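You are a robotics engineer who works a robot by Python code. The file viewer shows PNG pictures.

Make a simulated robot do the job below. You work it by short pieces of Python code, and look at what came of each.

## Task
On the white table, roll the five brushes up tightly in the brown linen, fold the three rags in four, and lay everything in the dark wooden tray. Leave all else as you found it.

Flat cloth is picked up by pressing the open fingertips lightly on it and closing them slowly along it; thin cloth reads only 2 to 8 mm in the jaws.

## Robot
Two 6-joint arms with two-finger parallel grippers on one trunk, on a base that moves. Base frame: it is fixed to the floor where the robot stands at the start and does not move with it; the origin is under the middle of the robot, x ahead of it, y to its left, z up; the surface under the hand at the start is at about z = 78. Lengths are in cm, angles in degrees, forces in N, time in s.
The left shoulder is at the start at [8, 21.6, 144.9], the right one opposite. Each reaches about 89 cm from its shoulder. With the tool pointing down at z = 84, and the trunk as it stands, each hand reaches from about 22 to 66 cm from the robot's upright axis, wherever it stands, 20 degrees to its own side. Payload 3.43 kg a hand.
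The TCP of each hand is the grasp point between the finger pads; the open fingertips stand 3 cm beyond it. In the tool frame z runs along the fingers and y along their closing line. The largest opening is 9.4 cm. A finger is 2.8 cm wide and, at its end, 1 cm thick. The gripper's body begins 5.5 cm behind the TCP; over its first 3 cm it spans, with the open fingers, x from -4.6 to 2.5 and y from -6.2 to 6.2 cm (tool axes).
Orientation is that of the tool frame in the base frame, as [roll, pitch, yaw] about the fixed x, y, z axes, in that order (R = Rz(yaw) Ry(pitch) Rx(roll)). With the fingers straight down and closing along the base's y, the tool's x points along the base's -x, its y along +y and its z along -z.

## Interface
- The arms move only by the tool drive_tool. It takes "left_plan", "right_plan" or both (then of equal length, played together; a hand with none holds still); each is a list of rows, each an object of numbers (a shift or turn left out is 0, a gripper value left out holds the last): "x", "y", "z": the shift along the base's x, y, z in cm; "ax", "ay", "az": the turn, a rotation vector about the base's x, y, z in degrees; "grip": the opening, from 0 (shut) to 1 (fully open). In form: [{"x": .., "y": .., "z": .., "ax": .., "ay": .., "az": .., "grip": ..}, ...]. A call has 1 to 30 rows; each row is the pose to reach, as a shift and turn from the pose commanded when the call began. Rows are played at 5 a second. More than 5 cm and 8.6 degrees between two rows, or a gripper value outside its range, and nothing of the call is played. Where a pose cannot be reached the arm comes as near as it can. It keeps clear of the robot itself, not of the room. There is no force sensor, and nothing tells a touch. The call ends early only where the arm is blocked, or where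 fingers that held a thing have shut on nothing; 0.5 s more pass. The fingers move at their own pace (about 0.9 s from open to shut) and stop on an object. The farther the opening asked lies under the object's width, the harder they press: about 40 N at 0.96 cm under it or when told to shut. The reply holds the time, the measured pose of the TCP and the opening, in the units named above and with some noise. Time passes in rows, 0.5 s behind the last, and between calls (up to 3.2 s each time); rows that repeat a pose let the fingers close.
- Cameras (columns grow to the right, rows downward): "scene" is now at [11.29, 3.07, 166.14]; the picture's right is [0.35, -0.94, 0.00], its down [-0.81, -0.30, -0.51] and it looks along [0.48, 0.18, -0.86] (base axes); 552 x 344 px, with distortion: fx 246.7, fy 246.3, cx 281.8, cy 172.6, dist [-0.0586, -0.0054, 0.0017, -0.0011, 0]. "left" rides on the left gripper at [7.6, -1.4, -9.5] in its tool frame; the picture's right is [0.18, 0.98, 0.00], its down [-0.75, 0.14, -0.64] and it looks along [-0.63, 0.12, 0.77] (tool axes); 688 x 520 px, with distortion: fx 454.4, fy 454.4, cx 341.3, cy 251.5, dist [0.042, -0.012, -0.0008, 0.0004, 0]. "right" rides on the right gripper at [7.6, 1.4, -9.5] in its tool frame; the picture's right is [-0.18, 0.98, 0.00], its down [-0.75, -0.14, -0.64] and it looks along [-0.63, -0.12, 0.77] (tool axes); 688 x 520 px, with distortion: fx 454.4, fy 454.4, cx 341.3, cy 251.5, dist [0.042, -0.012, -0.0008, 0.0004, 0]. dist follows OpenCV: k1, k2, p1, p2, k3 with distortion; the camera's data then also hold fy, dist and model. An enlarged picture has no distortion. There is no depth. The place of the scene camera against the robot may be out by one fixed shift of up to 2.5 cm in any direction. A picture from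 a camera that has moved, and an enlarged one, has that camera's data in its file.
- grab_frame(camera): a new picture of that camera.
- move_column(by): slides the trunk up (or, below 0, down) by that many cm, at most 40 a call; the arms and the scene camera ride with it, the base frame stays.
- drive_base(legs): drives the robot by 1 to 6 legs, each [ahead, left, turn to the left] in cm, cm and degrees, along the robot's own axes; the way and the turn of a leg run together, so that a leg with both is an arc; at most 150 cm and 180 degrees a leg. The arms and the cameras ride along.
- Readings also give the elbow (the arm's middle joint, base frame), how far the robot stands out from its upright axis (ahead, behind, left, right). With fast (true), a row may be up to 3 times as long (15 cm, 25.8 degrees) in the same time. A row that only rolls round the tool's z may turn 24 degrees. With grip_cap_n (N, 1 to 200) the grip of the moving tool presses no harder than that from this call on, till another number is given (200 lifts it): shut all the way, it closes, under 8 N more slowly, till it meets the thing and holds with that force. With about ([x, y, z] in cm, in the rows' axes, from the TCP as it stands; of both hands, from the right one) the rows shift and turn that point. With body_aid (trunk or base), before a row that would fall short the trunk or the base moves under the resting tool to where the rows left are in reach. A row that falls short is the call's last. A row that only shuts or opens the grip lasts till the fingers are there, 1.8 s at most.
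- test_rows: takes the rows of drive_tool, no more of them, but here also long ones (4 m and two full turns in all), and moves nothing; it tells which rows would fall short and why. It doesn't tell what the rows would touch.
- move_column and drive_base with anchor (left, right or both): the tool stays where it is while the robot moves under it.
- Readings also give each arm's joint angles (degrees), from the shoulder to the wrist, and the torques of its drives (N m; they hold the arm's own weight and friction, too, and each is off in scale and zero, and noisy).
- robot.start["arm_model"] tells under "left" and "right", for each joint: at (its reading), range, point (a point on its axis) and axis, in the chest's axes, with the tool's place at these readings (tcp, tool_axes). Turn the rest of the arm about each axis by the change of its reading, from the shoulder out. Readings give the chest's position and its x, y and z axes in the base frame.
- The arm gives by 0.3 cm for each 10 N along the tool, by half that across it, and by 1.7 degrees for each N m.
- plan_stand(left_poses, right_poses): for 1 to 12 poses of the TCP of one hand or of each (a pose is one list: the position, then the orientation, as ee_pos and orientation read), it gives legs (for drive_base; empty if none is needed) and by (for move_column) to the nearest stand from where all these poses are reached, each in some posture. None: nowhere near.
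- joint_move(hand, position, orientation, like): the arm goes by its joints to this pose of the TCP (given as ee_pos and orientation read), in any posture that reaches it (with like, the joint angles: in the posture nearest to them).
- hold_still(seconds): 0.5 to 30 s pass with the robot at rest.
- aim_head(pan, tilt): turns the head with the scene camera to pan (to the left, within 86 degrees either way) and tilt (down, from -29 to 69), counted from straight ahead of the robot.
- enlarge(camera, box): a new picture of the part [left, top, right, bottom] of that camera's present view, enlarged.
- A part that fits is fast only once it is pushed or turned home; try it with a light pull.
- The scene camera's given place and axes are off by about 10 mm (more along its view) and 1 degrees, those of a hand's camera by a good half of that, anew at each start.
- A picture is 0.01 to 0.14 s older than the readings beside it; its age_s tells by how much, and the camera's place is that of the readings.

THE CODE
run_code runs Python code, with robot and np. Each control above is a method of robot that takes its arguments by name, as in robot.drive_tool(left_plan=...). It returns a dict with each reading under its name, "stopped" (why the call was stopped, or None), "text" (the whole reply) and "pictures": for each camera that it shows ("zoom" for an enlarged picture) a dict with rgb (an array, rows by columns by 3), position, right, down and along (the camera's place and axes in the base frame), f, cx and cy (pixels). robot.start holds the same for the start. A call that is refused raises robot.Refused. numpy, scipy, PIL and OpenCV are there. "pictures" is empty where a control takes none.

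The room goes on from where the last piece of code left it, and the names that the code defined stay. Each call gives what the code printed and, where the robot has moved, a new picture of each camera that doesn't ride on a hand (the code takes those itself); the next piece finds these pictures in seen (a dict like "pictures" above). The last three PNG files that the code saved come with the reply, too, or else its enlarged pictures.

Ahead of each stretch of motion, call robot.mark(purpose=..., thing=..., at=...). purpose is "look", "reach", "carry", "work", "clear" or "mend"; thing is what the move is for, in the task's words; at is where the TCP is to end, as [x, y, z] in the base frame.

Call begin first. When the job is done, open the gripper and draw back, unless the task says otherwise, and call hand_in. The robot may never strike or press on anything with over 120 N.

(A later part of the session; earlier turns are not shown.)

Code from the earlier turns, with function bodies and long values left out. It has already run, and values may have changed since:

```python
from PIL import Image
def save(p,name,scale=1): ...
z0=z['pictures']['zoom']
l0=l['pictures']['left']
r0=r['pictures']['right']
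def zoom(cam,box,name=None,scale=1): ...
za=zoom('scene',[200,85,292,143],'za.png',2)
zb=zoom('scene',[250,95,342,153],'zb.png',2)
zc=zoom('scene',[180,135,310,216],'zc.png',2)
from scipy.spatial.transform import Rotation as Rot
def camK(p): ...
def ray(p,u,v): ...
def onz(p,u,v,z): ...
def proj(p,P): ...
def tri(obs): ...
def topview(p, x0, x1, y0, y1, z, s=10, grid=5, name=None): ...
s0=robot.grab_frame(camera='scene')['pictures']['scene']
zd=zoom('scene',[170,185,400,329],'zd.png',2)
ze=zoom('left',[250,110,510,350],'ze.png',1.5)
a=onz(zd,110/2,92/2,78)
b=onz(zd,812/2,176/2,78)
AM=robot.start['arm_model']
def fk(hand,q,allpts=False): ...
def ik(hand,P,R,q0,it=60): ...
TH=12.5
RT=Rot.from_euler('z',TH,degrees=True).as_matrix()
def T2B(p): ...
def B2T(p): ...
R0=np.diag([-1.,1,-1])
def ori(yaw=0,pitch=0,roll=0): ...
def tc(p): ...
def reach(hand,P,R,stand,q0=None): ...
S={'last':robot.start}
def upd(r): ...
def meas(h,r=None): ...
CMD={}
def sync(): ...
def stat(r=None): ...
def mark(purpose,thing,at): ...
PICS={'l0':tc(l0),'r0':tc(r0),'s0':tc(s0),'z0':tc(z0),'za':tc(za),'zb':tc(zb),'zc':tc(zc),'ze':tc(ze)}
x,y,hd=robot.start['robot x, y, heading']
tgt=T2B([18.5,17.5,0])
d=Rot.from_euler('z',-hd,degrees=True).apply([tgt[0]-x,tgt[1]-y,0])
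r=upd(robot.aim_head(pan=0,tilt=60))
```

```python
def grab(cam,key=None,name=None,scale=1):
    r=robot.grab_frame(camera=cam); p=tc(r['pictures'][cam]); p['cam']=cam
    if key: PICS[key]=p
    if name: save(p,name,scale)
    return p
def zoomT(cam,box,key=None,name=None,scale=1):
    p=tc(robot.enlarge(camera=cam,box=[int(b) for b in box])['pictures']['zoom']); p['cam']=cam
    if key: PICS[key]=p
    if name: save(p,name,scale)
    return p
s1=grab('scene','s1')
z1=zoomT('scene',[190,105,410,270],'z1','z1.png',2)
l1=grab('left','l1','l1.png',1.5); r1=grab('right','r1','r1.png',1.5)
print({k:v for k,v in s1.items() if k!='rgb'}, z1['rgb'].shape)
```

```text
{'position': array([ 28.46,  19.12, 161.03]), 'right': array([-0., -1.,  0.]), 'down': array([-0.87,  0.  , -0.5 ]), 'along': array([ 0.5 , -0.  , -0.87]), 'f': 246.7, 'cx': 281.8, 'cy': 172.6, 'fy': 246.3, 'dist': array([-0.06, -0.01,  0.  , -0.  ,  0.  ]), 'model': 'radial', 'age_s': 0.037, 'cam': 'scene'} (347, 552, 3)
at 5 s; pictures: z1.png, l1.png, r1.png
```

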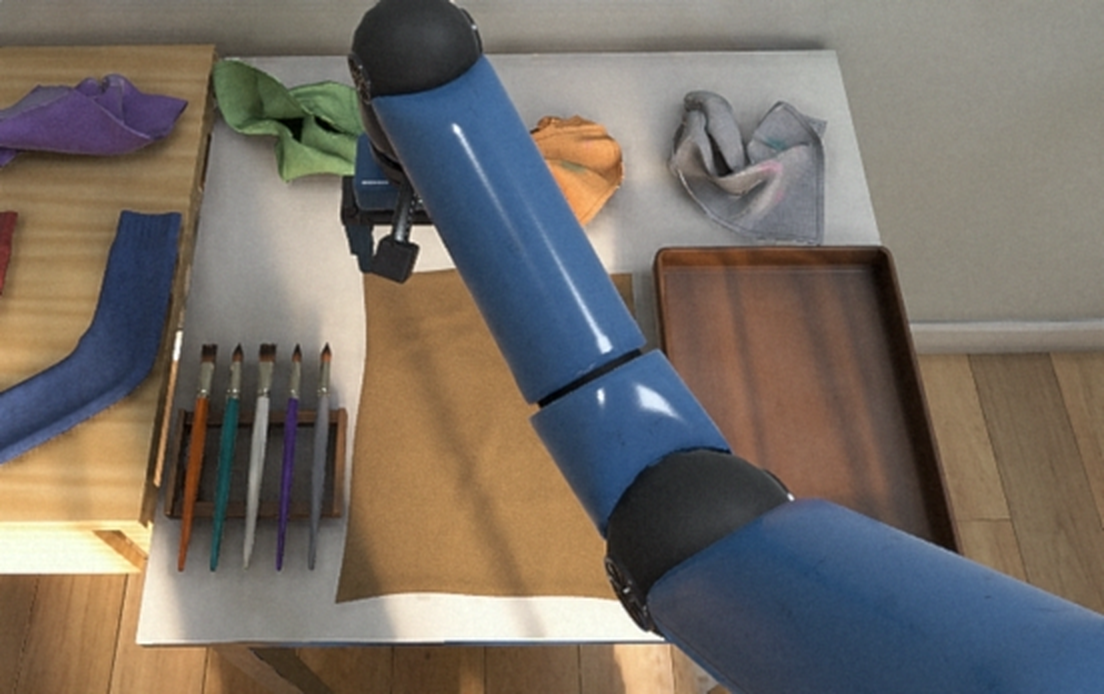

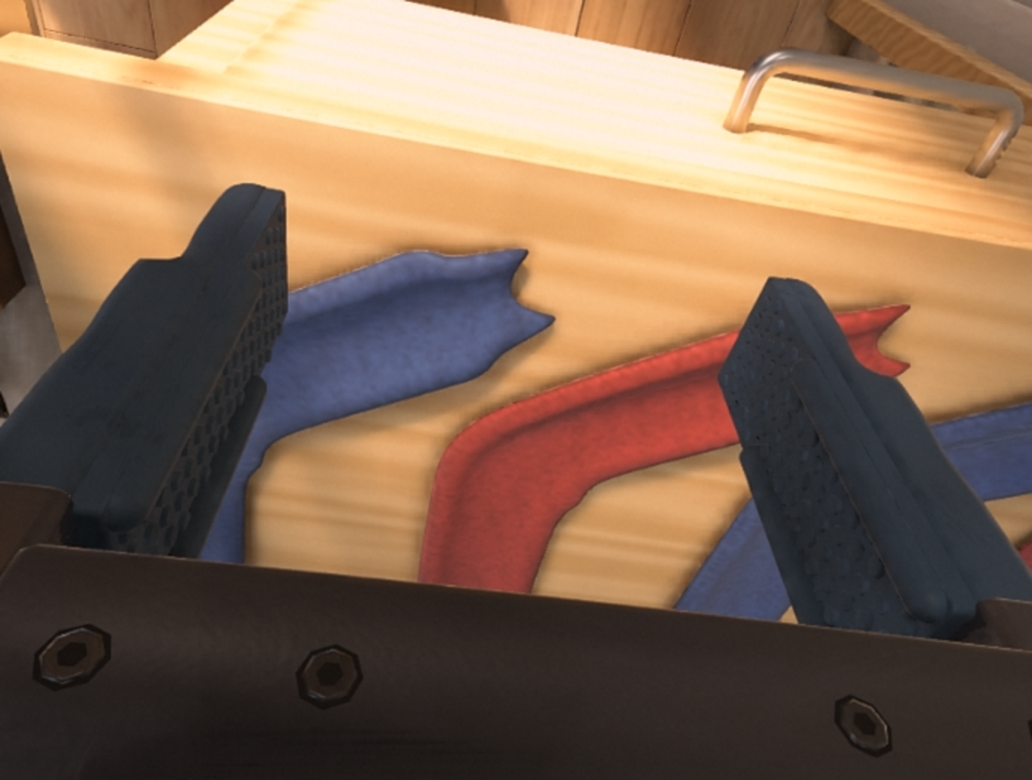

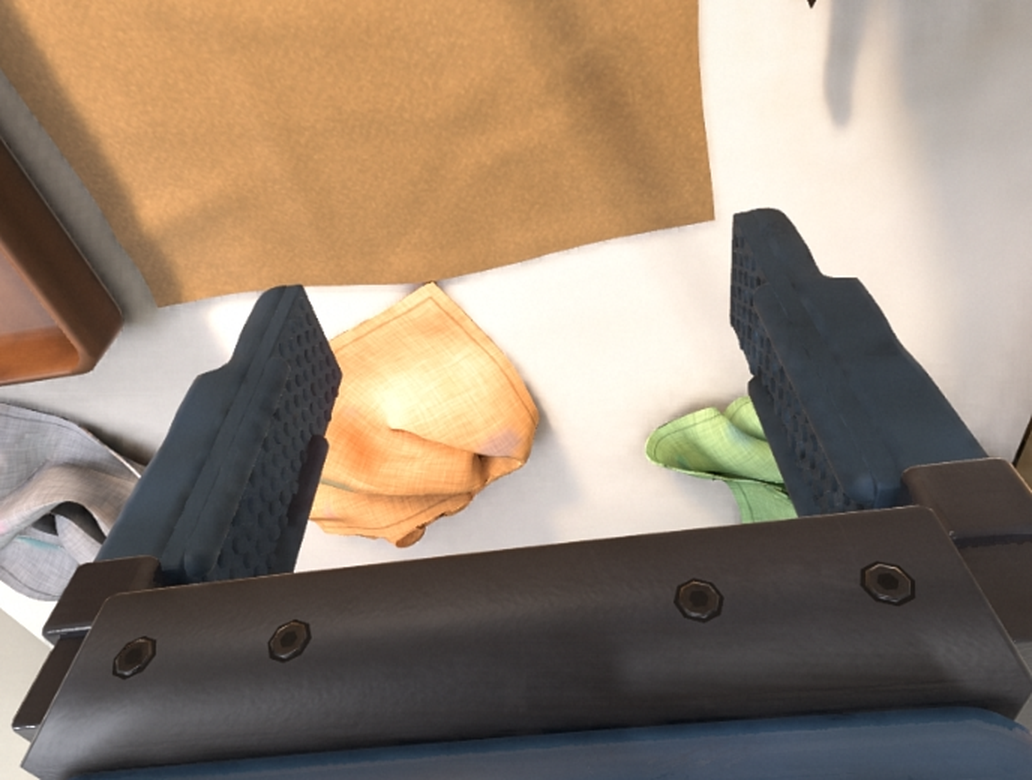

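```python
from scipy.interpolate import PchipInterpolator, CubicSpline
from scipy.spatial.transform import Slerp
GAP={'left':9.4,'right':9.4}
sync()
def K(t,P=None,R=None,g=None): return dict(t=t,P=None if P is None else np.array(P,float),R=R,g=g)
def path(h,keys,n,lin=False):
    P0,Rr=CMD[h]; ts=[0];Ps=[P0];Rs=[Rr];gs=[GAP[h]]
    for k in keys:
        ts.append(k['t']); Ps.append(Ps[-1] if k['P'] is None else k['P']); Rs.append(Rs[-1] if k['R'] is None else k['R']); gs.append(gs[-1] if k['g'] is None else k['g'])
    if ts[-1]<n: ts.append(n);Ps.append(Ps[-1]);Rs.append(Rs[-1]);gs.append(gs[-1])
    t=np.arange(1,n+1); Ps=np.array(Ps)
    if lin: P=np.stack([np.interp(t,ts,Ps[:,i]) for i in range(3)],1)
    else: P=PchipInterpolator([-1]+ts+[n+1],np.vstack([Ps[0],Ps,Ps[-1]]))(t)
    R=Slerp(ts,Rot.from_matrix(np.array(Rs)))(t).as_matrix()
    g=np.interp(t,ts,gs)
    return [(P[i],R[i],g[i]) for i in range(n)]
def torows(h,seq,ref=None):
    P0,Rr=ref or CMD[h]; rows=[]
    for P,R,g in seq:
        d=T2B(P-P0); a=T2B(Rot.from_matrix(R@Rr.T).as_rotvec(degrees=True))
        rows.append(dict(x=float(d[0]),y=float(d[1]),z=float(d[2]),ax=float(a[0]),ay=float(a[1]),az=float(a[2]),grip=float(np.clip(g/9.4,0,1))))
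    return rows
def steps(h,seq):
    P,R=CMD[h]; m=0;a=0
    for p,r,g in seq:
        m=max(m,np.linalg.norm(p-P)); a=max(a,np.degrees(Rot.from_matrix(r@R.T).magnitude())); P,R=p,r
    return round(m,2),round(a,2)
def play(seqs,test=False,**kw):
    n=len(next(iter(seqs.values())))
    if test:
        idx=sorted(set(np.linspace(0,n-1,min(n,30)).round().astype(int)))
        print({h:steps(h,s) for h,s in seqs.items()})
        r=robot.test_rows(**{h+'_plan':torows(h,[s[i] for i in idx]) for h,s in seqs.items()}); print(r['text']); return r
    for h,s in seqs.items():
        m,a=steps(h,s)
        if not kw.get('fast') and m>5: raise Exception('step too long %s %s %s'%(h,m,a))
    for i in range(0,n,30):
        r=upd(robot.drive_tool(**{h+'_plan':torows(h,s[i:i+30]) for h,s in seqs.items()},**kw))
        for h,s in seqs.items():
            p,R,g=s[i:i+30][-1]; CMD[h]=(p,R); GAP[h]=g
        bad=r['stopped'] or any(np.linalg.norm(meas(h)[0]-CMD[h][0])>1.0 for h in seqs)
        if bad:
            print('!!',r['text']); 
            for h in seqs: CMD[h]=meas(h)
            raise Exception('stopped')
    return r
def go(left=None,right=None,test=False,lin=False,**kw):
    d={h:k for h,k in [('left',left),('right',right)] if k}
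    n=int(max(k[-1]['t'] for k in d.values()))
    return play({h:path(h,k,n,lin) for h,k in d.items()},test,**kw)
BR={}
for nm,a,b,c,d in [('gray',(256,93),(312,569),(318,735),(327,343)),('purple',(384,88),(279,570),(407,730),(297,344)),('white',(511,84),(246,569),(498,728),(268,344)),('teal',(641,81),(214,570),(587,728),(238,344)),('orange',(769,77),(181,570),(680,724),(209,345))]:
    A,e1=tri([(PICS['ze'],a[0]/1.5,a[1]/1.5),(z1,b[0]/2,b[1]/2)]); B,e2=tri([(PICS['ze'],c[0]/1.5,c[1]/1.5),(z1,d[0]/2,d[1]/2)])
    print(nm,A,e1,B,e2,'|',onz(PICS['ze'],a[0]/1.5,a[1]/1.5,80),onz(PICS['ze'],c[0]/1.5,c[1]/1.5,80))
L=[K(9,(59.5,35,89),ori(0),5.6)]; R_=[K(12,(70,-3,92),ori(90))]
go(L,R_,test=True)
mark('reach','brushes',(59.5,35,89))
go(L,R_); stat()
l2=grab('left','l2','l2.png',1.5); r2=grab('right','r2','r2.png',1.5); z2=zoomT('scene',[190,105,410,270],'z2','z2.png',2)
```

```text
gray [49.2  32.05 78.1 ] [0.27, 0.27] [69.35 32.12 79.26] [0.19, 0.19] | [48.05 32.11 80.  ] [68.3  32.05 80.  ]
purple [49.26 34.81 77.79] [0.21, 0.21] [69.29 34.82 79.19] [0.21, 0.21] | [48.02 34.71 80.  ] [68.16 34.65 80.  ]
white [49.53 37.65 77.17] [0.2, 0.2] [69.38 37.51 79.08] [0.16, 0.16] | [48.02 37.28 80.  ] [68.16 37.29 80.  ]
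teal [49.65 40.5  76.77] [0.06, 0.06] [69.33 40.19 79.18] [0.18, 0.18] | [48.04 39.9  80.  ] [68.24 39.87 80.  ]
orange [49.74 43.37 76.51] [0.01, 0.01] [69.31 42.9  79.08] [0.11, 0.11] | [48.04 42.48 80.  ] [68.15 42.55 80.  ]
{'left': (np.float64(4.86), np.float64(0.0)), 'right': (np.float64(3.13), np.float64(7.49))}
every row is in reach
left [59.48 34.99 89.  ] zax [ 0.01 -0.   -1.  ] xax [-1.   -0.   -0.01] gap 5.64 q [  -9    0    0  107    0 -107    9] tq [-0.44, 7.79, 0.34, 8.15, 0.04, 0.0, -0.04]
right [70.01 -3.03 91.96] zax [ 0.  0. -1.] xax [ 0. -1. -0.] gap 9.4 q [   1   16    0   92    0 -108  -91] tq [-0.02, 12.16, -0.91, 6.34, -0.11, 0.05, 0.09]
t 7.7 stopped None chest [ 16.8   19.1  139.93] [12.09, 22.26, 12.7]
at 8 s; pictures: scene, l2.png, r2.png, z2.png
```

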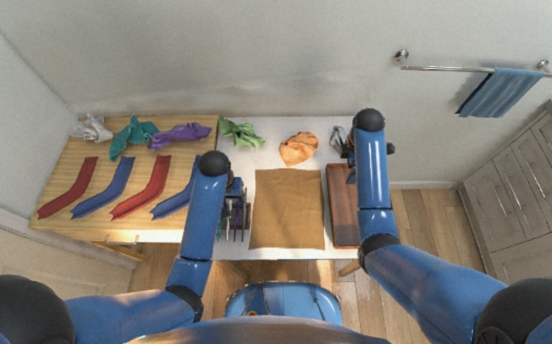

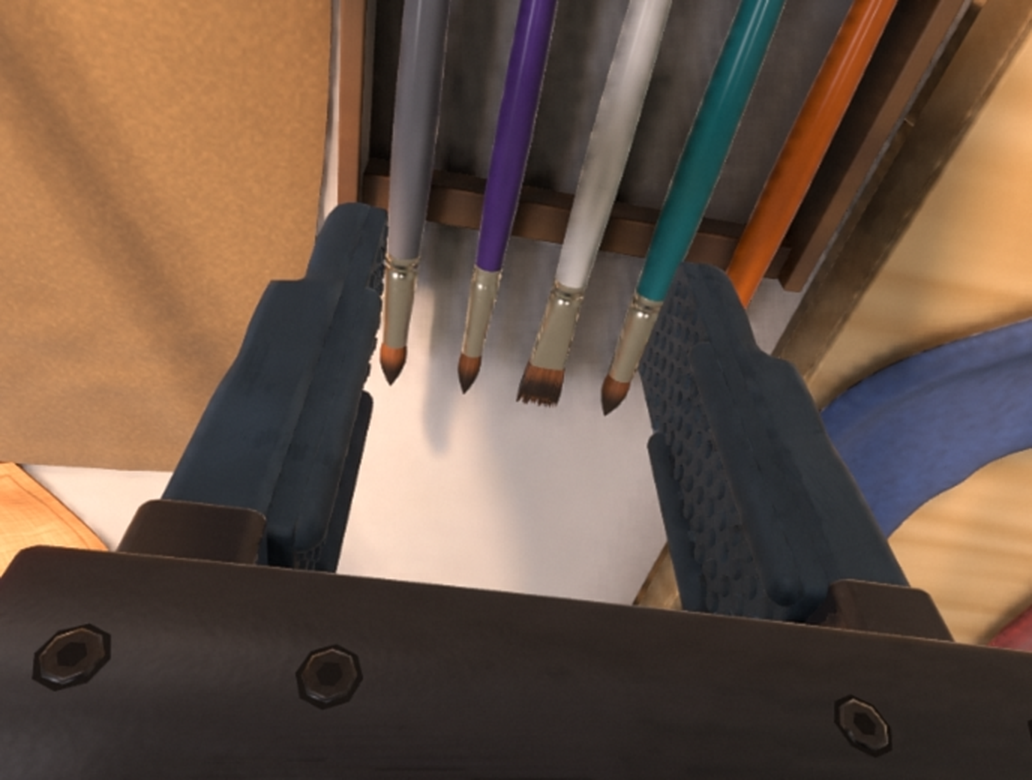

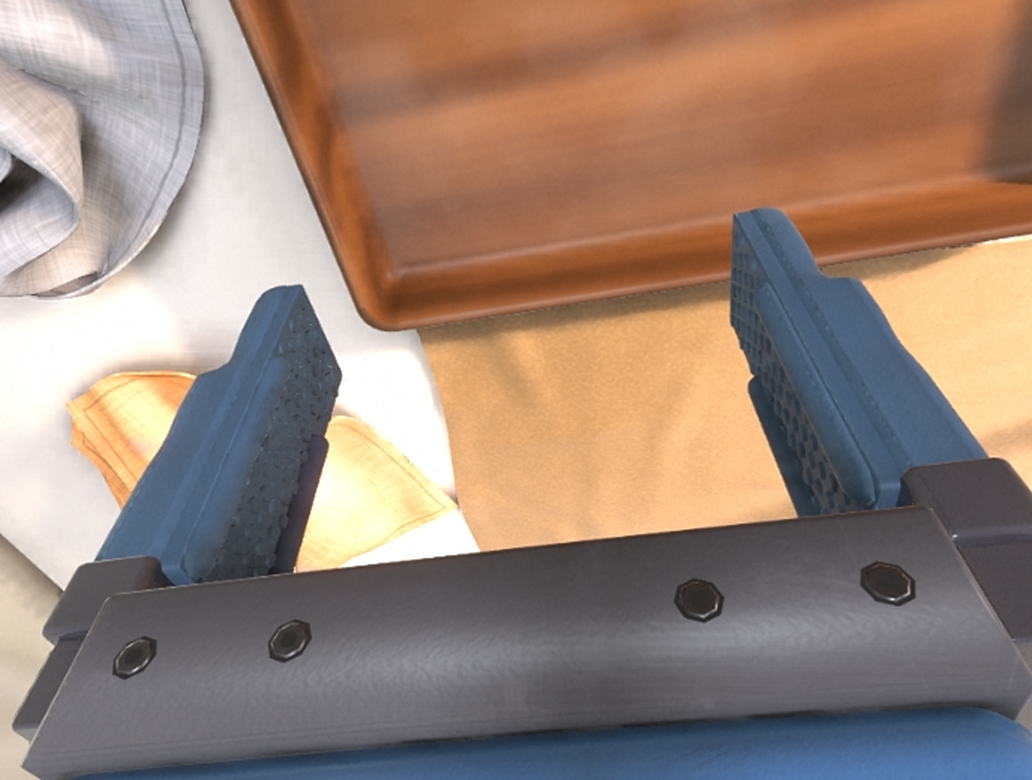

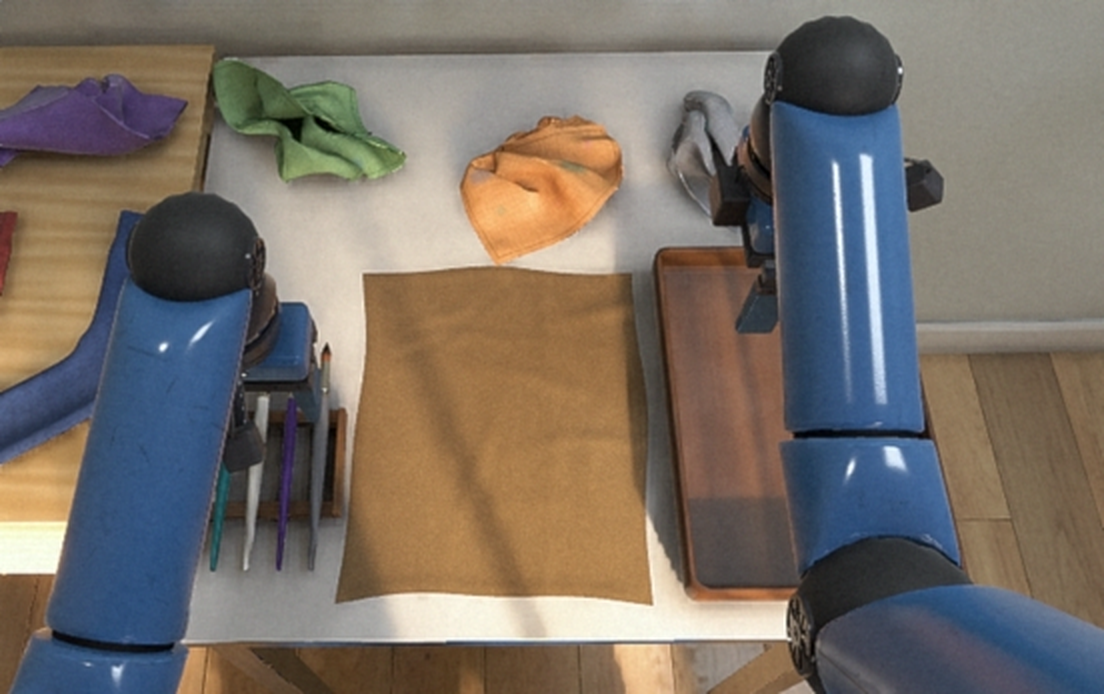

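```python
from scipy.optimize import least_squares
for k in PICS:
    if 'cam' not in PICS[k]: PICS[k]['cam']={'l0':'left','r0':'right','ze':'left'}.get(k,'scene')
CAL={c:np.zeros(6) for c in ['scene','left','right']}
def cal(p,x=None):
    if isinstance(p,str): p=PICS[p]
    x=CAL[p['cam']] if x is None else x
    R=np.array([p['right'],p['down'],p['along']]).T
    U,_,Vt=np.linalg.svd(R); R=U@Vt
    q=dict(p); q['position']=p['position']+R@x[:3]
    R2=R@Rot.from_rotvec(x[3:],degrees=True).as_matrix()
    q['right'],q['down'],q['along']=R2.T
    return q
SC={'ze':1.5,'l2':1.5,'r1':1.5,'r2':1.5,'l1':1.5,'z1':2,'z2':2,'zc':2,'za':2,'zb':2,'l0':1,'r0':1,'z0':1}
OBS={
'gtip':[('ze',318,735),('l2',391,385),('z1',327,343),('zc',400,144),('r1',811,8)],
'ptip':[('ze',407,730),('l2',465,393),('z1',297,344),('zc',350,139)],
'ttip':[('ze',587,728),('l2',606,415),('z1',238,344),('zc',249,127)],
'gend':[('ze',256,97),('z1',312,568),('zc',297,501)],
'pend':[('ze',384,92),('z1',279,569),('zc',241,496)],
'oend':[('ze',769,81),('z1',181,569),('zc',78,475)],
'Lnl':[('l0',269,98),('zc',331,566),('z2',336,603)],
'Lfl':[('l0',299,373),('zc',492,44),('z2',364,274),('r1',714,220)],
'Lfr':[('zc',965,94),('z2',632,273),('r1',157,306)],
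'Lnr':[('zc',877,639),('z2',653,605)],
'orc':[('zc',735,56),('z2',499,264),('r1',431,282),('r2',457,507)],
'Tnl':[('l0',520,38),('z2',137,644)],
'rackfl':[('ze',776,569),('l2',803,292)],
'rackfr':[('ze',227,582),('z1',346,408),('zc',410,253)],
}
def bundle(flat=('Lnl','Lfl','Lfr','Lnr'),extra=None):
    names=list(OBS); cams=['scene','left','right']
    def uv(k,u,v): s=SC.get(k,1); return (u+.5)/s-.5,(v+.5)/s-.5
    X0=[tri([(cal(k),*uv(k,u,v)) for k,u,v in OBS[n]])[0] for n in names]
    def res(x):
        C={c:x[6*i:6*i+6] for i,c in enumerate(cams)}; X=x[19:].reshape(-1,3); out=[]
        cache={}
        for n,P in zip(names,X):
            for k,u,v in OBS[n]:
                if k not in cache: cache[k]=cal(k,C[PICS[k]['cam']])
                p=cache[k]; d=np.linalg.norm(P-p['position'])
                e=proj(p,P)[0]-uv(k,u,v); sig=np.hypot(.8,.08*p['f']/d)
                out+=list(e/sig)
            if n in flat: out.append((P[2]-x[18])/.08)
        for c in cams: out+=list(C[c][:3]/(1. if c=='scene' else .4))+list(C[c][3:]/(.8 if c=='scene' else .4))
        if extra: out+=extra(C,dict(zip(names,X)),x[18])
        return np.array(out)
    s=least_squares(res,np.r_[np.concatenate([CAL[c] for c in cams]),78,np.ravel(X0)],loss='soft_l1')
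    for i,c in enumerate(cams): CAL[c]=s.x[6*i:6*i+6]
    sd=np.sqrt(np.diag(np.linalg.inv(s.jac.T@s.jac)))
    print(CAL,'zt',s.x[18].round(2),'+-',sd[18].round(2),'rms',np.sqrt(np.mean(s.fun**2)).round(2),'max',np.abs(s.fun).max().round(1)); print(sd[:18])
    return dict(zip(names,s.x[19:].reshape(-1,3)))
X=bundle()
for n in X: print(n,X[n])
# fingers in tool frame
def toolcam(p,P,R):
    q=dict(p); q['position']=R.T@(p['position']-P)
    for k in ['right','down','along']: q[k]=R.T@p[k]
    return q
def ony(p,u,v,y):
    c,w=ray(p,u,v); return c+w*(y-c[1])/w[1]
for nm,pp in [('raw',PICS['l2']),('cal',cal('l2'))]:
    q=toolcam(pp,*meas('left')); print(nm,q['position'],q['along'])
    print([ony(q,u/1.5,v/1.5,y) for u,v,y in [(286,192,-4.7),(772,279,4.7),(720,376,4.7),(387,209,-2.8),(682,266,2.8),(641,362,2.8)]])
for nm,pp in [('raw',PICS['r2']),('cal',cal('r2'))]:
    q=toolcam(pp,*meas('right')); print(nm,q['position'],q['along'])
    print([ony(q,u/1.5,v/1.5,y) for u,v,y in [(302,286,-4.7),(341,374,-4.7),(734,214,4.7),(731,322,4.7)]])
```

```text
{'scene': array([ 1.22, -0.7 ,  0.71, -1.31, -0.98,  0.21]), 'left': array([-0.09, -0.27, -0.07, -0.12,  0.35, -0.19]), 'right': array([ 0.03, -0.29, -1.61,  0.09,  0.07, -0.13])} zt 78.6 +- 0.47 rms 0.55 max 4.0
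[0.52 0.56 0.52 0.34 0.32 0.27 0.26 0.32 0.34 0.23 0.26 0.37 0.23 0.35 0.39 0.38 0.34 0.33]
gtip [67.72 32.28 80.24]
ptip [67.53 34.87 80.31]
ttip [67.48 40.02 80.43]
gend [48.01 32.16 79.84]
pend [47.92 34.78 79.9 ]
oend [47.94 42.59 79.84]
Lnl [45.62 30.28 78.59]
Lfl [75.53 29.69 78.6 ]
Lfr [75.43  4.66 78.62]
Lnr [45.47  5.1  78.6 ]
orc [76.79 17.06 77.92]
Tnl [42.3  45.35 79.35]
rackfl [61.32 44.53 80.35]
rackfr [61.5  30.25 80.19]
raw [ 7.67 -1.38 -9.48] [-0.63  0.12  0.77]
[array([ 1.05, -4.7 ,  3.27]), array([1.8 , 4.7 , 1.66]), array([-0.72,  4.7 ,  1.76]), array([ 0.68, -2.8 ,  4.01]), array([1.96, 2.8 , 1.3 ]), array([-0.4 ,  2.8 ,  1.42])]
cal [ 7.91 -1.52 -9.36] [-0.63  0.12  0.77]
[array([ 1.37, -4.7 ,  3.16]), array([1.99, 4.7 , 1.88]), array([-0.53,  4.7 ,  1.95]), array([ 1.17, -2.8 ,  3.58]), array([2.11, 2.8 , 1.57]), array([-0.26,  2.8 ,  1.66])]
raw [ 7.63  1.46 -9.5 ] [-0.63 -0.12  0.77]
[array([ 0.35, -4.7 ,  3.61]), array([-2.22, -4.7 ,  3.56]), array([0.55, 4.7 , 3.28]), array([-2.16,  4.7 ,  3.28])]
cal [  8.86   1.72 -10.55] [-0.63 -0.12  0.77]
[array([ 1.26, -4.7 ,  3.15]), array([-1.43, -4.7 ,  3.12]), array([2.4 , 4.7 , 1.16]), array([-0.06,  4.7 ,  1.14])]
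at 8 s; pictures: none, as the robot has not moved
```

```python
fl=zoomT('left',[190,110,510,300],'fl','fl.png',1.5)
fr1=zoomT('right',[130,160,290,280],'fr1','fr1.png',1.2)
fr2=zoomT('right',[440,120,600,240],'fr2','fr2.png',1.2)
```

```text
at 8 s; pictures: fl.png, fr1.png, fr2.png
```

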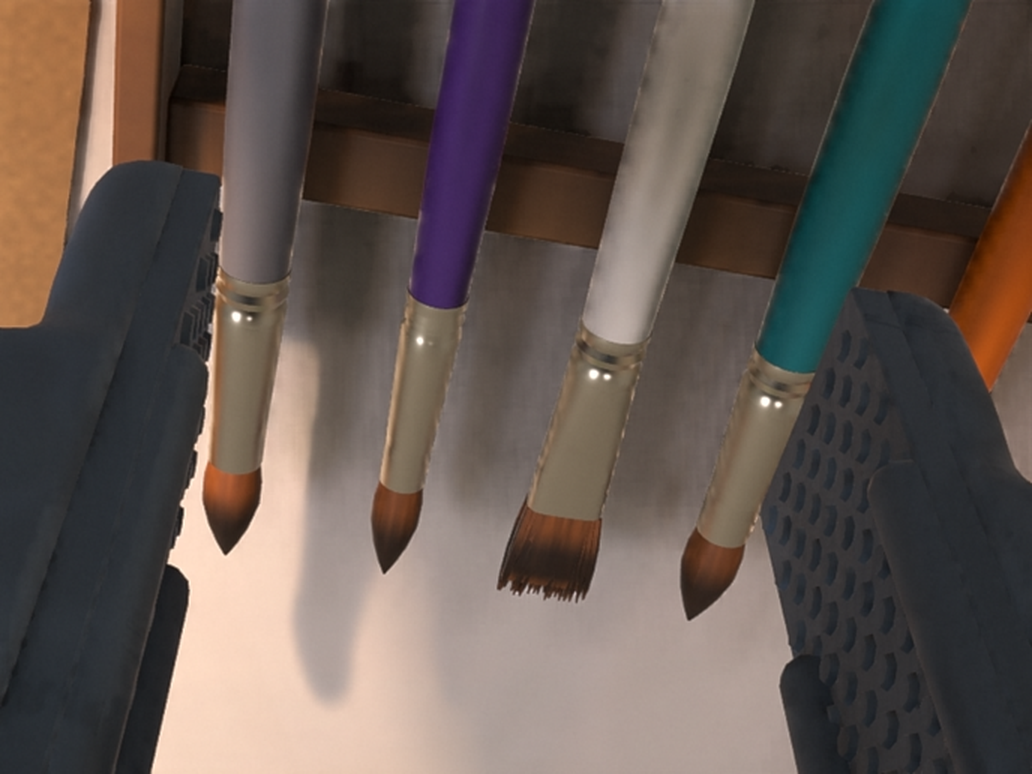

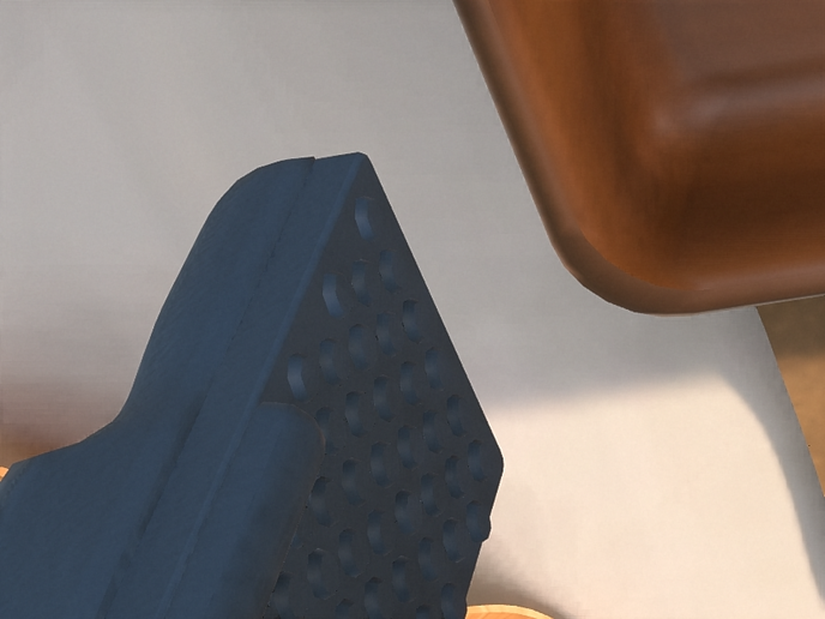

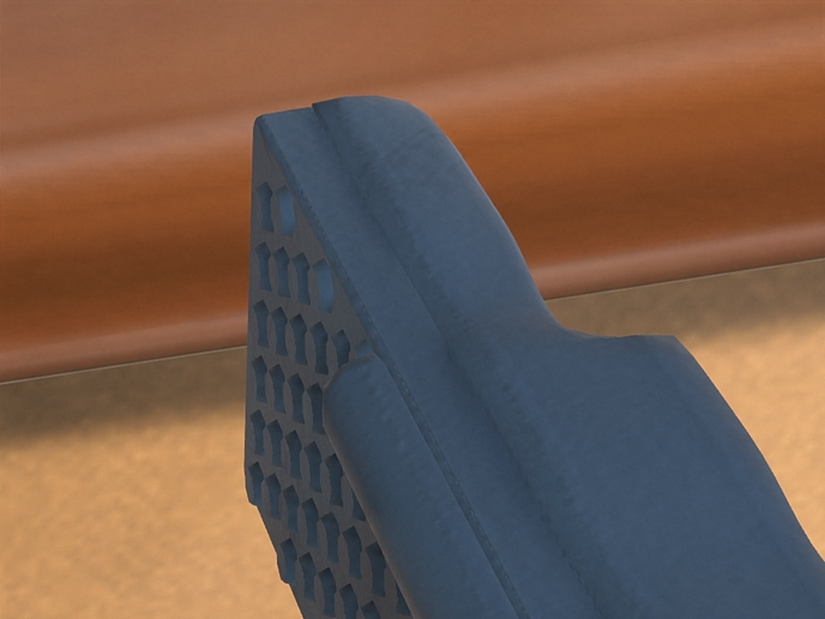

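```python
SC.update(fl=1.5,fr1=1.2,fr2=1.2)
TOOL={'fl':meas('left'),'fr1':meas('right'),'fr2':meas('right'),'l1':(np.array([50.51,62.53,93.16]),None)}
# l1 in the tool frame equals l2 in the tool frame
FO=[('fr1',363,152,1,-4.7),('fr1',504,465,-1,-4.7),('fr2',256,115,1,4.7),('fr2',246,492,-1,4.7),
    ('fl',221,176,1,-2.82),('fl',853,287,1,2.82),('fl',761,515,-1,2.82),('l2',286,192,1,-4.7),('l2',772,279,1,4.7),('l2',720,376,-1,4.7)]
TP={'left':meas('left'),'right':meas('right')}
OLD={'l0','r0','s0','z0','za','zb','zc','ze'}
def bundle2(flat=('Lnl','Lfl','Lfr','Lnr'),sb=.3):
    names=list(OBS); cams=['scene','left','right']
    def uv(k,u,v): s=SC.get(k,1); return (u+.5)/s-.5,(v+.5)/s-.5
    X0=[tri([(cal(k),*uv(k,u,v)) for k,u,v in OBS[n]])[0] for n in names]
    def res(x,show=False):
        C={c:x[6*i:6*i+6] for i,c in enumerate(cams)}; X=x[25:].reshape(-1,3); out=[]
        zt,bx,by,bh,w,zf,dy=x[18:25]; cache={}
        def get(k):
            if k not in cache:
                p=cal(k,C[PICS[k]['cam']])
                if k in OLD:
                    R=Rot.from_euler('z',bh,degrees=True).as_matrix()
                    for a in ['position','right','down','along']: p[a]=R@p[a]
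                    p['position']=p['position']+[bx,by,0]
                cache[k]=p
            return cache[k]
        for n,P in zip(names,X):
            for k,u,v in OBS[n]:
                p=get(k); d=np.linalg.norm(P-p['position'])
                e=proj(p,P)[0]-uv(k,u,v); sig=np.hypot(.8,.07*p['f']/d)
                out+=list(e/sig)
                if show and np.abs(e/sig).max()>1.5: print(n,k,e,sig)
            if n in flat: out.append((P[2]-zt)/.08)
        for k,u,v,sx,y in FO:
            p=get(k); P,R=TP[p['cam']]; Q=P+R@np.array([sx*w,y+np.sign(y)*dy,zf])
            e=(proj(p,Q)[0]-uv(k,u,v))/(.05*p['f']/14); out+=list(e)
            if show: print(k,e)
        for c in cams: out+=list(C[c][:3]/(1. if c=='scene' else .6))+list(C[c][3:]/(.8 if c=='scene' else .5))
        out+=[bx/sb,by/sb,bh/sb,(w-1.35)/.2,(zf-3)/.1,dy/.1]
        return np.array(out)
    s=least_squares(res,np.r_[np.concatenate([CAL[c] for c in cams]),78,0,0,0,1.3,3,0,np.ravel(X0)],loss='soft_l1')
    for i,c in enumerate(cams): CAL[c]=s.x[6*i:6*i+6]
    sd=np.sqrt(np.diag(np.linalg.inv(s.jac.T@s.jac)))
    res(s.x,True)
    print(CAL,'\nzt,bx,by,bh,w,zf,dy',s.x[18:25],'+-',sd[18:25],'rms',np.sqrt(np.mean(s.fun**2)).round(2),'max',np.abs(s.fun).max().round(1)); print(sd[:18])
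    return dict(zip(names,s.x[25:].reshape(-1,3)))
X=bundle2()
for n in X: print(n,X[n])
```

```text
fr1 [ 0.05 -0.04]
fr1 [-0.17  0.32]
fr2 [-0.11  0.37]
fr2 [-0.13 -1.19]
fl [0.24 0.31]
fl [0.12 0.01]
fl [ 0.26 -0.27]
l2 [-0.19  0.06]
l2 [-0.11 -1.04]
l2 [-0.36  1.15]
{'scene': array([ 0.6 , -0.36,  1.36, -1.1 , -0.46,  0.2 ]), 'left': array([-0.3 , -0.42,  0.49, -0.4 ,  0.02, -0.23]), 'right': array([-0.27, -0.28, -1.2 ,  0.16,  0.27, -0.21])} 
zt,bx,by,bh,w,zf,dy [78.42 -0.02  0.17  0.01  1.37  2.99  0.07] +- [0.27 0.15 0.18 0.14 0.03 0.1  0.06] rms 0.46 max 2.0
[0.61 0.6  0.47 0.37 0.38 0.21 0.1  0.1  0.22 0.24 0.36 0.29 0.1  0.13 0.22 0.38 0.27 0.24]
gtip [67.88 32.01 80.02]
ptip [67.69 34.59 80.09]
ttip [67.68 39.7  80.16]
gend [48.26 31.97 79.57]
pend [48.19 34.57 79.61]
oend [48.25 42.34 79.46]
Lnl [45.86 30.09 78.4 ]
Lfl [75.65 29.41 78.42]
Lfr [75.58  4.52 78.44]
Lnr [45.67  5.08 78.42]
orc [76.85 16.87 77.89]
Tnl [42.69 45.17 78.75]
rackfl [61.75 44.28 79.83]
rackfr [61.68 30.03 79.97]
at 8 s; pictures: none, as the robot has not moved
```

```python
a=topview(cal('ze'),45,70,28,47,79.85,s=35,grid=1); b=topview(cal('l2'),45,70,28,47,79.85,s=35,grid=1)
Image.fromarray(np.hstack([a,b])).save('t0.png')
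topview(cal('z2'),40,106,-22,48,78.4,s=14,grid=5,name='t1.png');
```

```text
at 8 s; pictures: t0.png, t1.png
```

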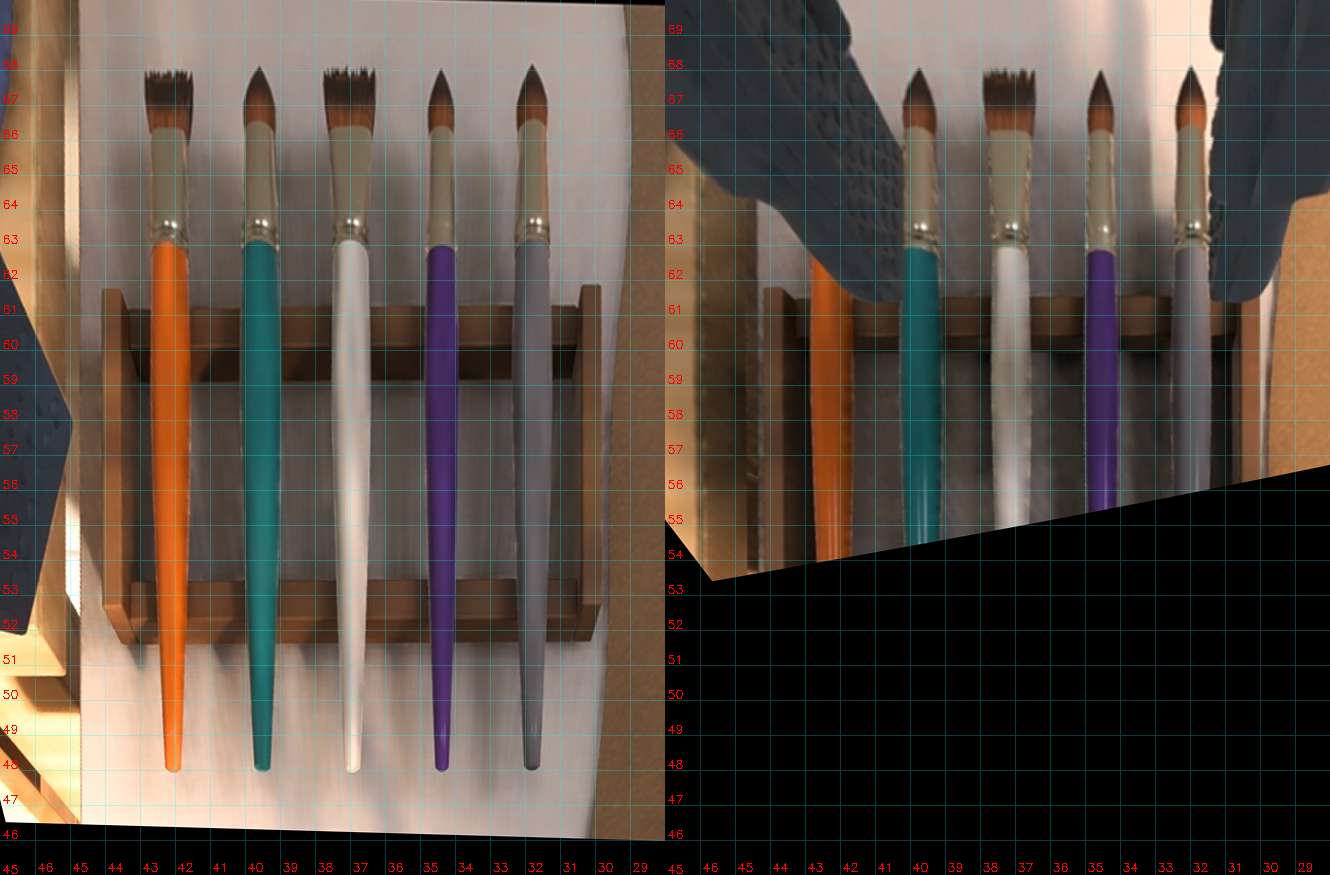

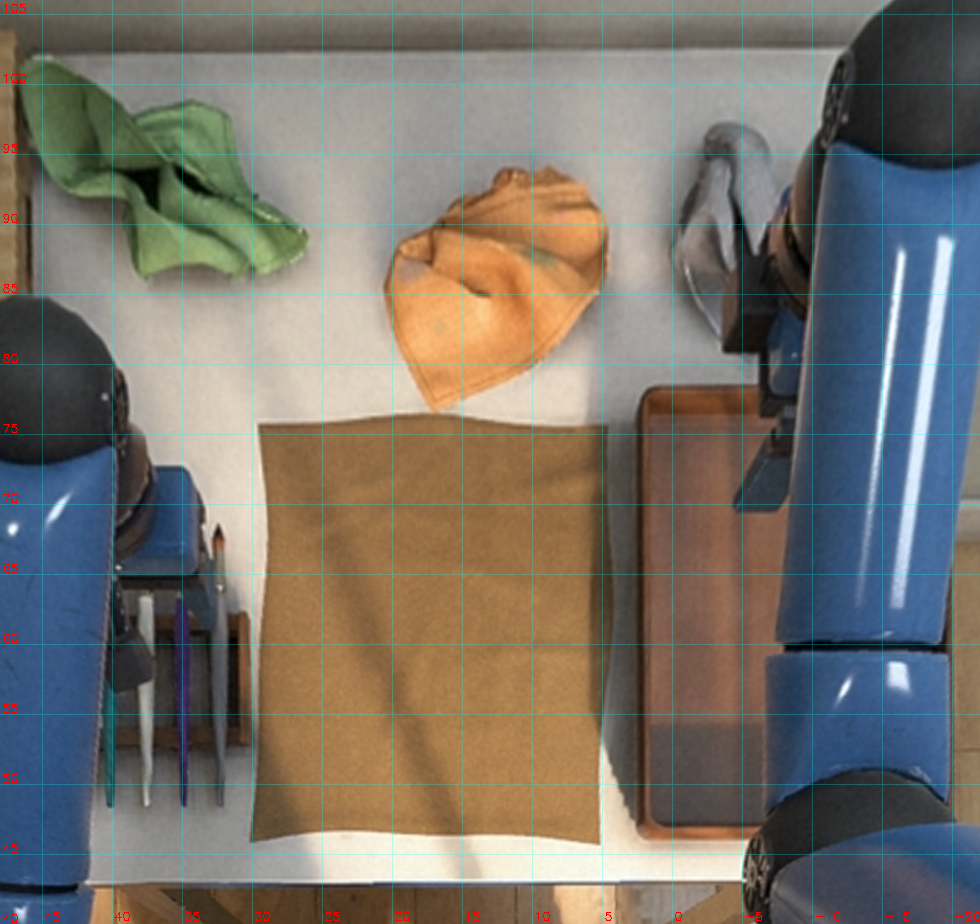

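```python
mark('reach','brushes',(58.4,38.4,82.4))
go([K(3,(58.4,38.4,85.6),g=4.2),K(4,(58.4,38.4,84.4)),K(7,(58.4,38.4,82.4))]); stat()
l3=grab('left','l3','l3.png',1.5)
a=topview(cal('l3'),52,72,28,47,79.85,s=35,grid=1,name='t0.png')
```

```text
left [58.42 38.42 82.44] zax [ 0. -0. -1.] xax [-1. -0. -0.] gap 4.24 q [ -4  -3   0  99   0 -95   4] tq [-0.62, 6.8, 0.28, 8.47, 0.0, 0.11, 0.05]
right [70.   -3.   91.96] zax [ 0.  0. -1.] xax [-0. -1. -0.] gap 9.4 q [   1   16    0   92    0 -108  -91] tq [0.46, 12.73, -0.85, 6.07, -0.01, -0.03, 0.03]
t 9.6 stopped None chest [ 16.8   19.1  139.93] [12.09, 22.26, 12.7]
at 10 s; pictures: scene, l3.png, t0.png
```

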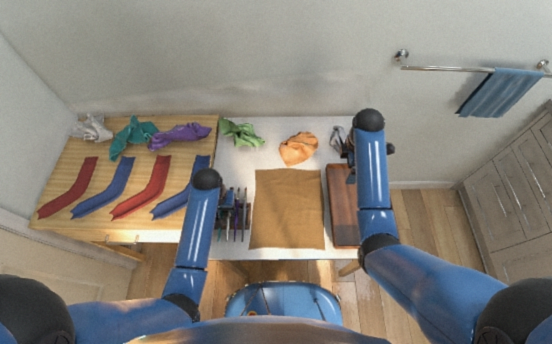

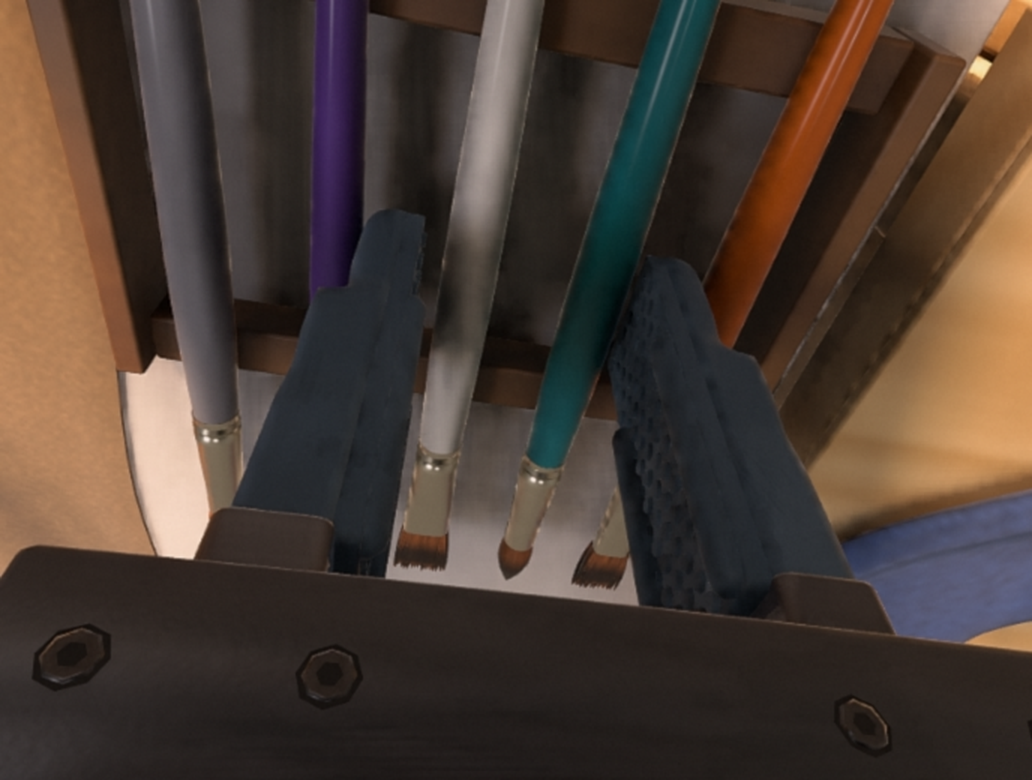

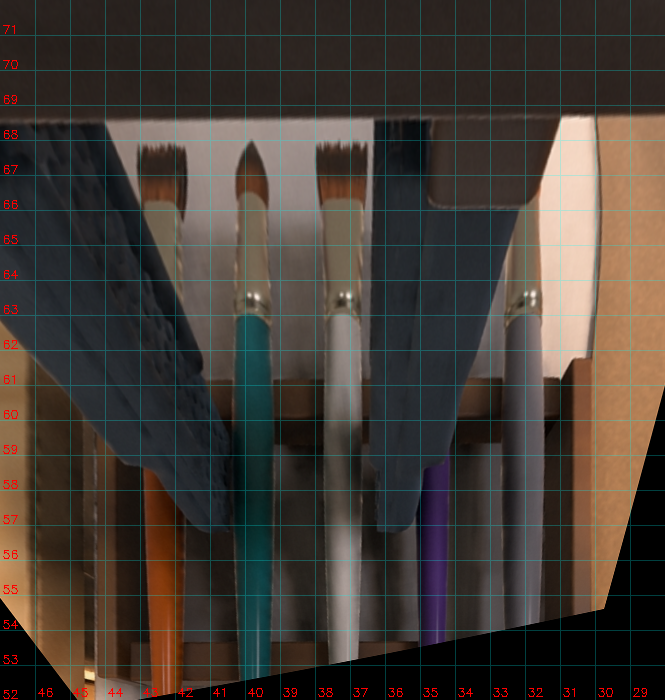

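```python
mark('reach','brushes',(58.4,38.5,82.4))
go([K(1,(58.4,38.48,82.35),g=3.5),K(4,g=2.1),K(6,g=1.2),K(7)],grip_cap_n=10); stat()
mark('carry','brushes',(64.55,16.6,81.8))
go([K(3,(58.4,38.2,86))]); stat()
l4=grab('left','l4','l4.png',1.5)
```

```text
left [58.39 38.52 82.36] zax [ 0. -0. -1.] xax [-1.  0. -0.] gap 2.19 q [ -4  -3   0  99   0 -95   4] tq [-0.4, 7.09, 0.34, 8.04, 0.04, 0.02, 0.01]
right [70.   -3.   91.96] zax [ 0.  0. -1.] xax [-0. -1. -0.] gap 9.4 q [   1   16    0   92    0 -108  -91] tq [0.43, 12.64, -0.94, 6.12, -0.01, -0.03, 0.03]
t 21.4 stopped None chest [ 16.79  19.1  139.93] [12.09, 22.26, 12.7]
left [58.41 38.18 85.96] zax [ 0. -0. -1.] xax [-1. -0. -0.] gap 2.19 q [  -4   -3    0  105    0 -102    4] tq [-0.63, 8.33, 0.26, 8.01, 0.03, -0.05, 0.07]
right [70.   -3.   91.96] zax [ 0.  0. -1.] xax [-0. -1. -0.] gap 9.4 q [   1   16    0   92    0 -108  -91] tq [0.41, 12.57, -0.87, 6.12, -0.02, -0.05, 0.03]
t 22.7 stopped None chest [ 16.79  19.11 139.93] [12.09, 22.26, 12.7]
at 24 s; pictures: scene, l4.png
```

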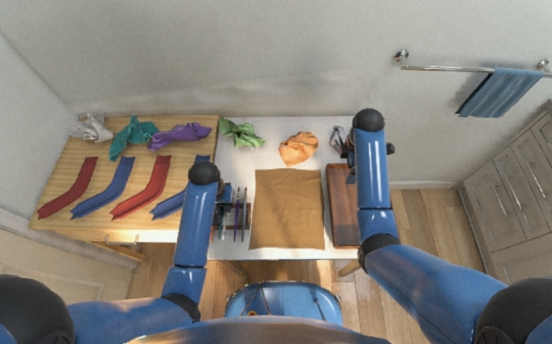

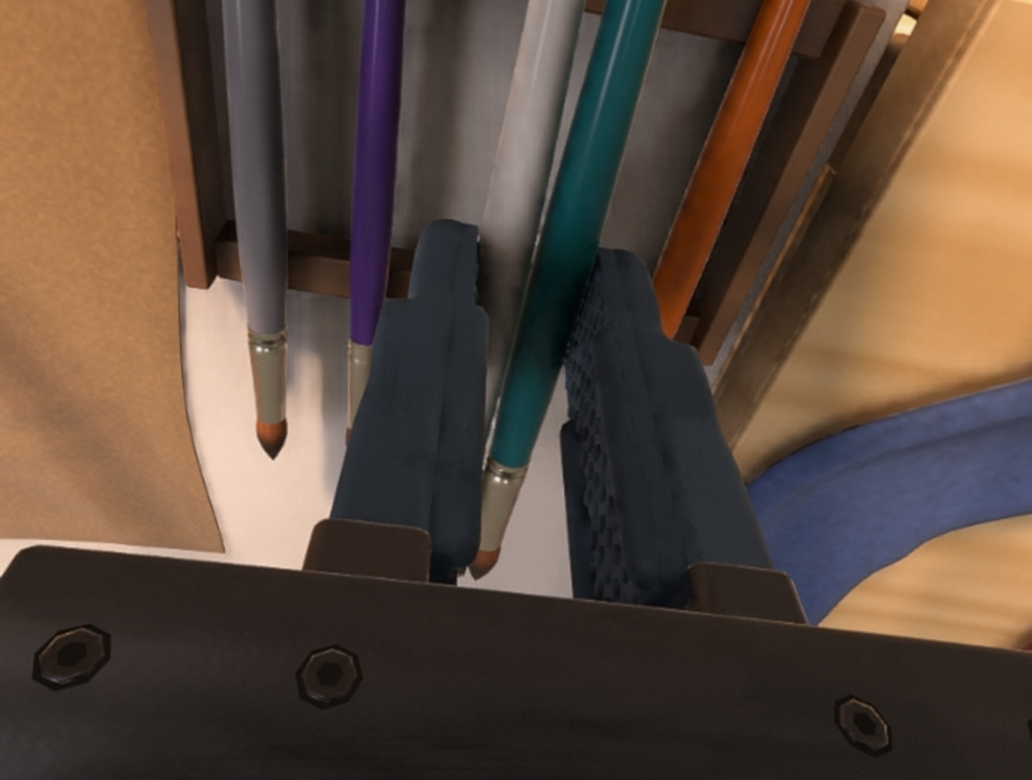

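```python
go([K(5,(61,27,87),ori(-41)),K(11,(64.55,16.8,84.5),ori(-90)),K(15,(64.55,16.6,81.85))]); stat()
l5=grab('left','l5','l5.png',1.5); r5=grab('right','r5','r5.png',1.5)
z5=zoomT('scene',[235,160,345,260],'z5','z5.png',2)
```

```text
left [64.61 16.56 81.84] zax [-0.  0. -1.] xax [-0.  1.  0.] gap 2.19 q [-31  18   0  70   0 -89 -59] tq [-0.45, 13.08, 0.34, 8.38, 0.05, -0.14, 0.02]
right [70.01 -3.   91.96] zax [ 0.  0. -1.] xax [-0. -1. -0.] gap 9.4 q [   1   16    0   92    0 -108  -91] tq [0.45, 12.62, -0.89, 6.01, -0.01, -0.03, 0.03]
t 29.0 stopped None chest [ 16.8   19.11 139.93] [12.09, 22.26, 12.7]
at 32 s; pictures: scene, l5.png, r5.png, z5.png
```

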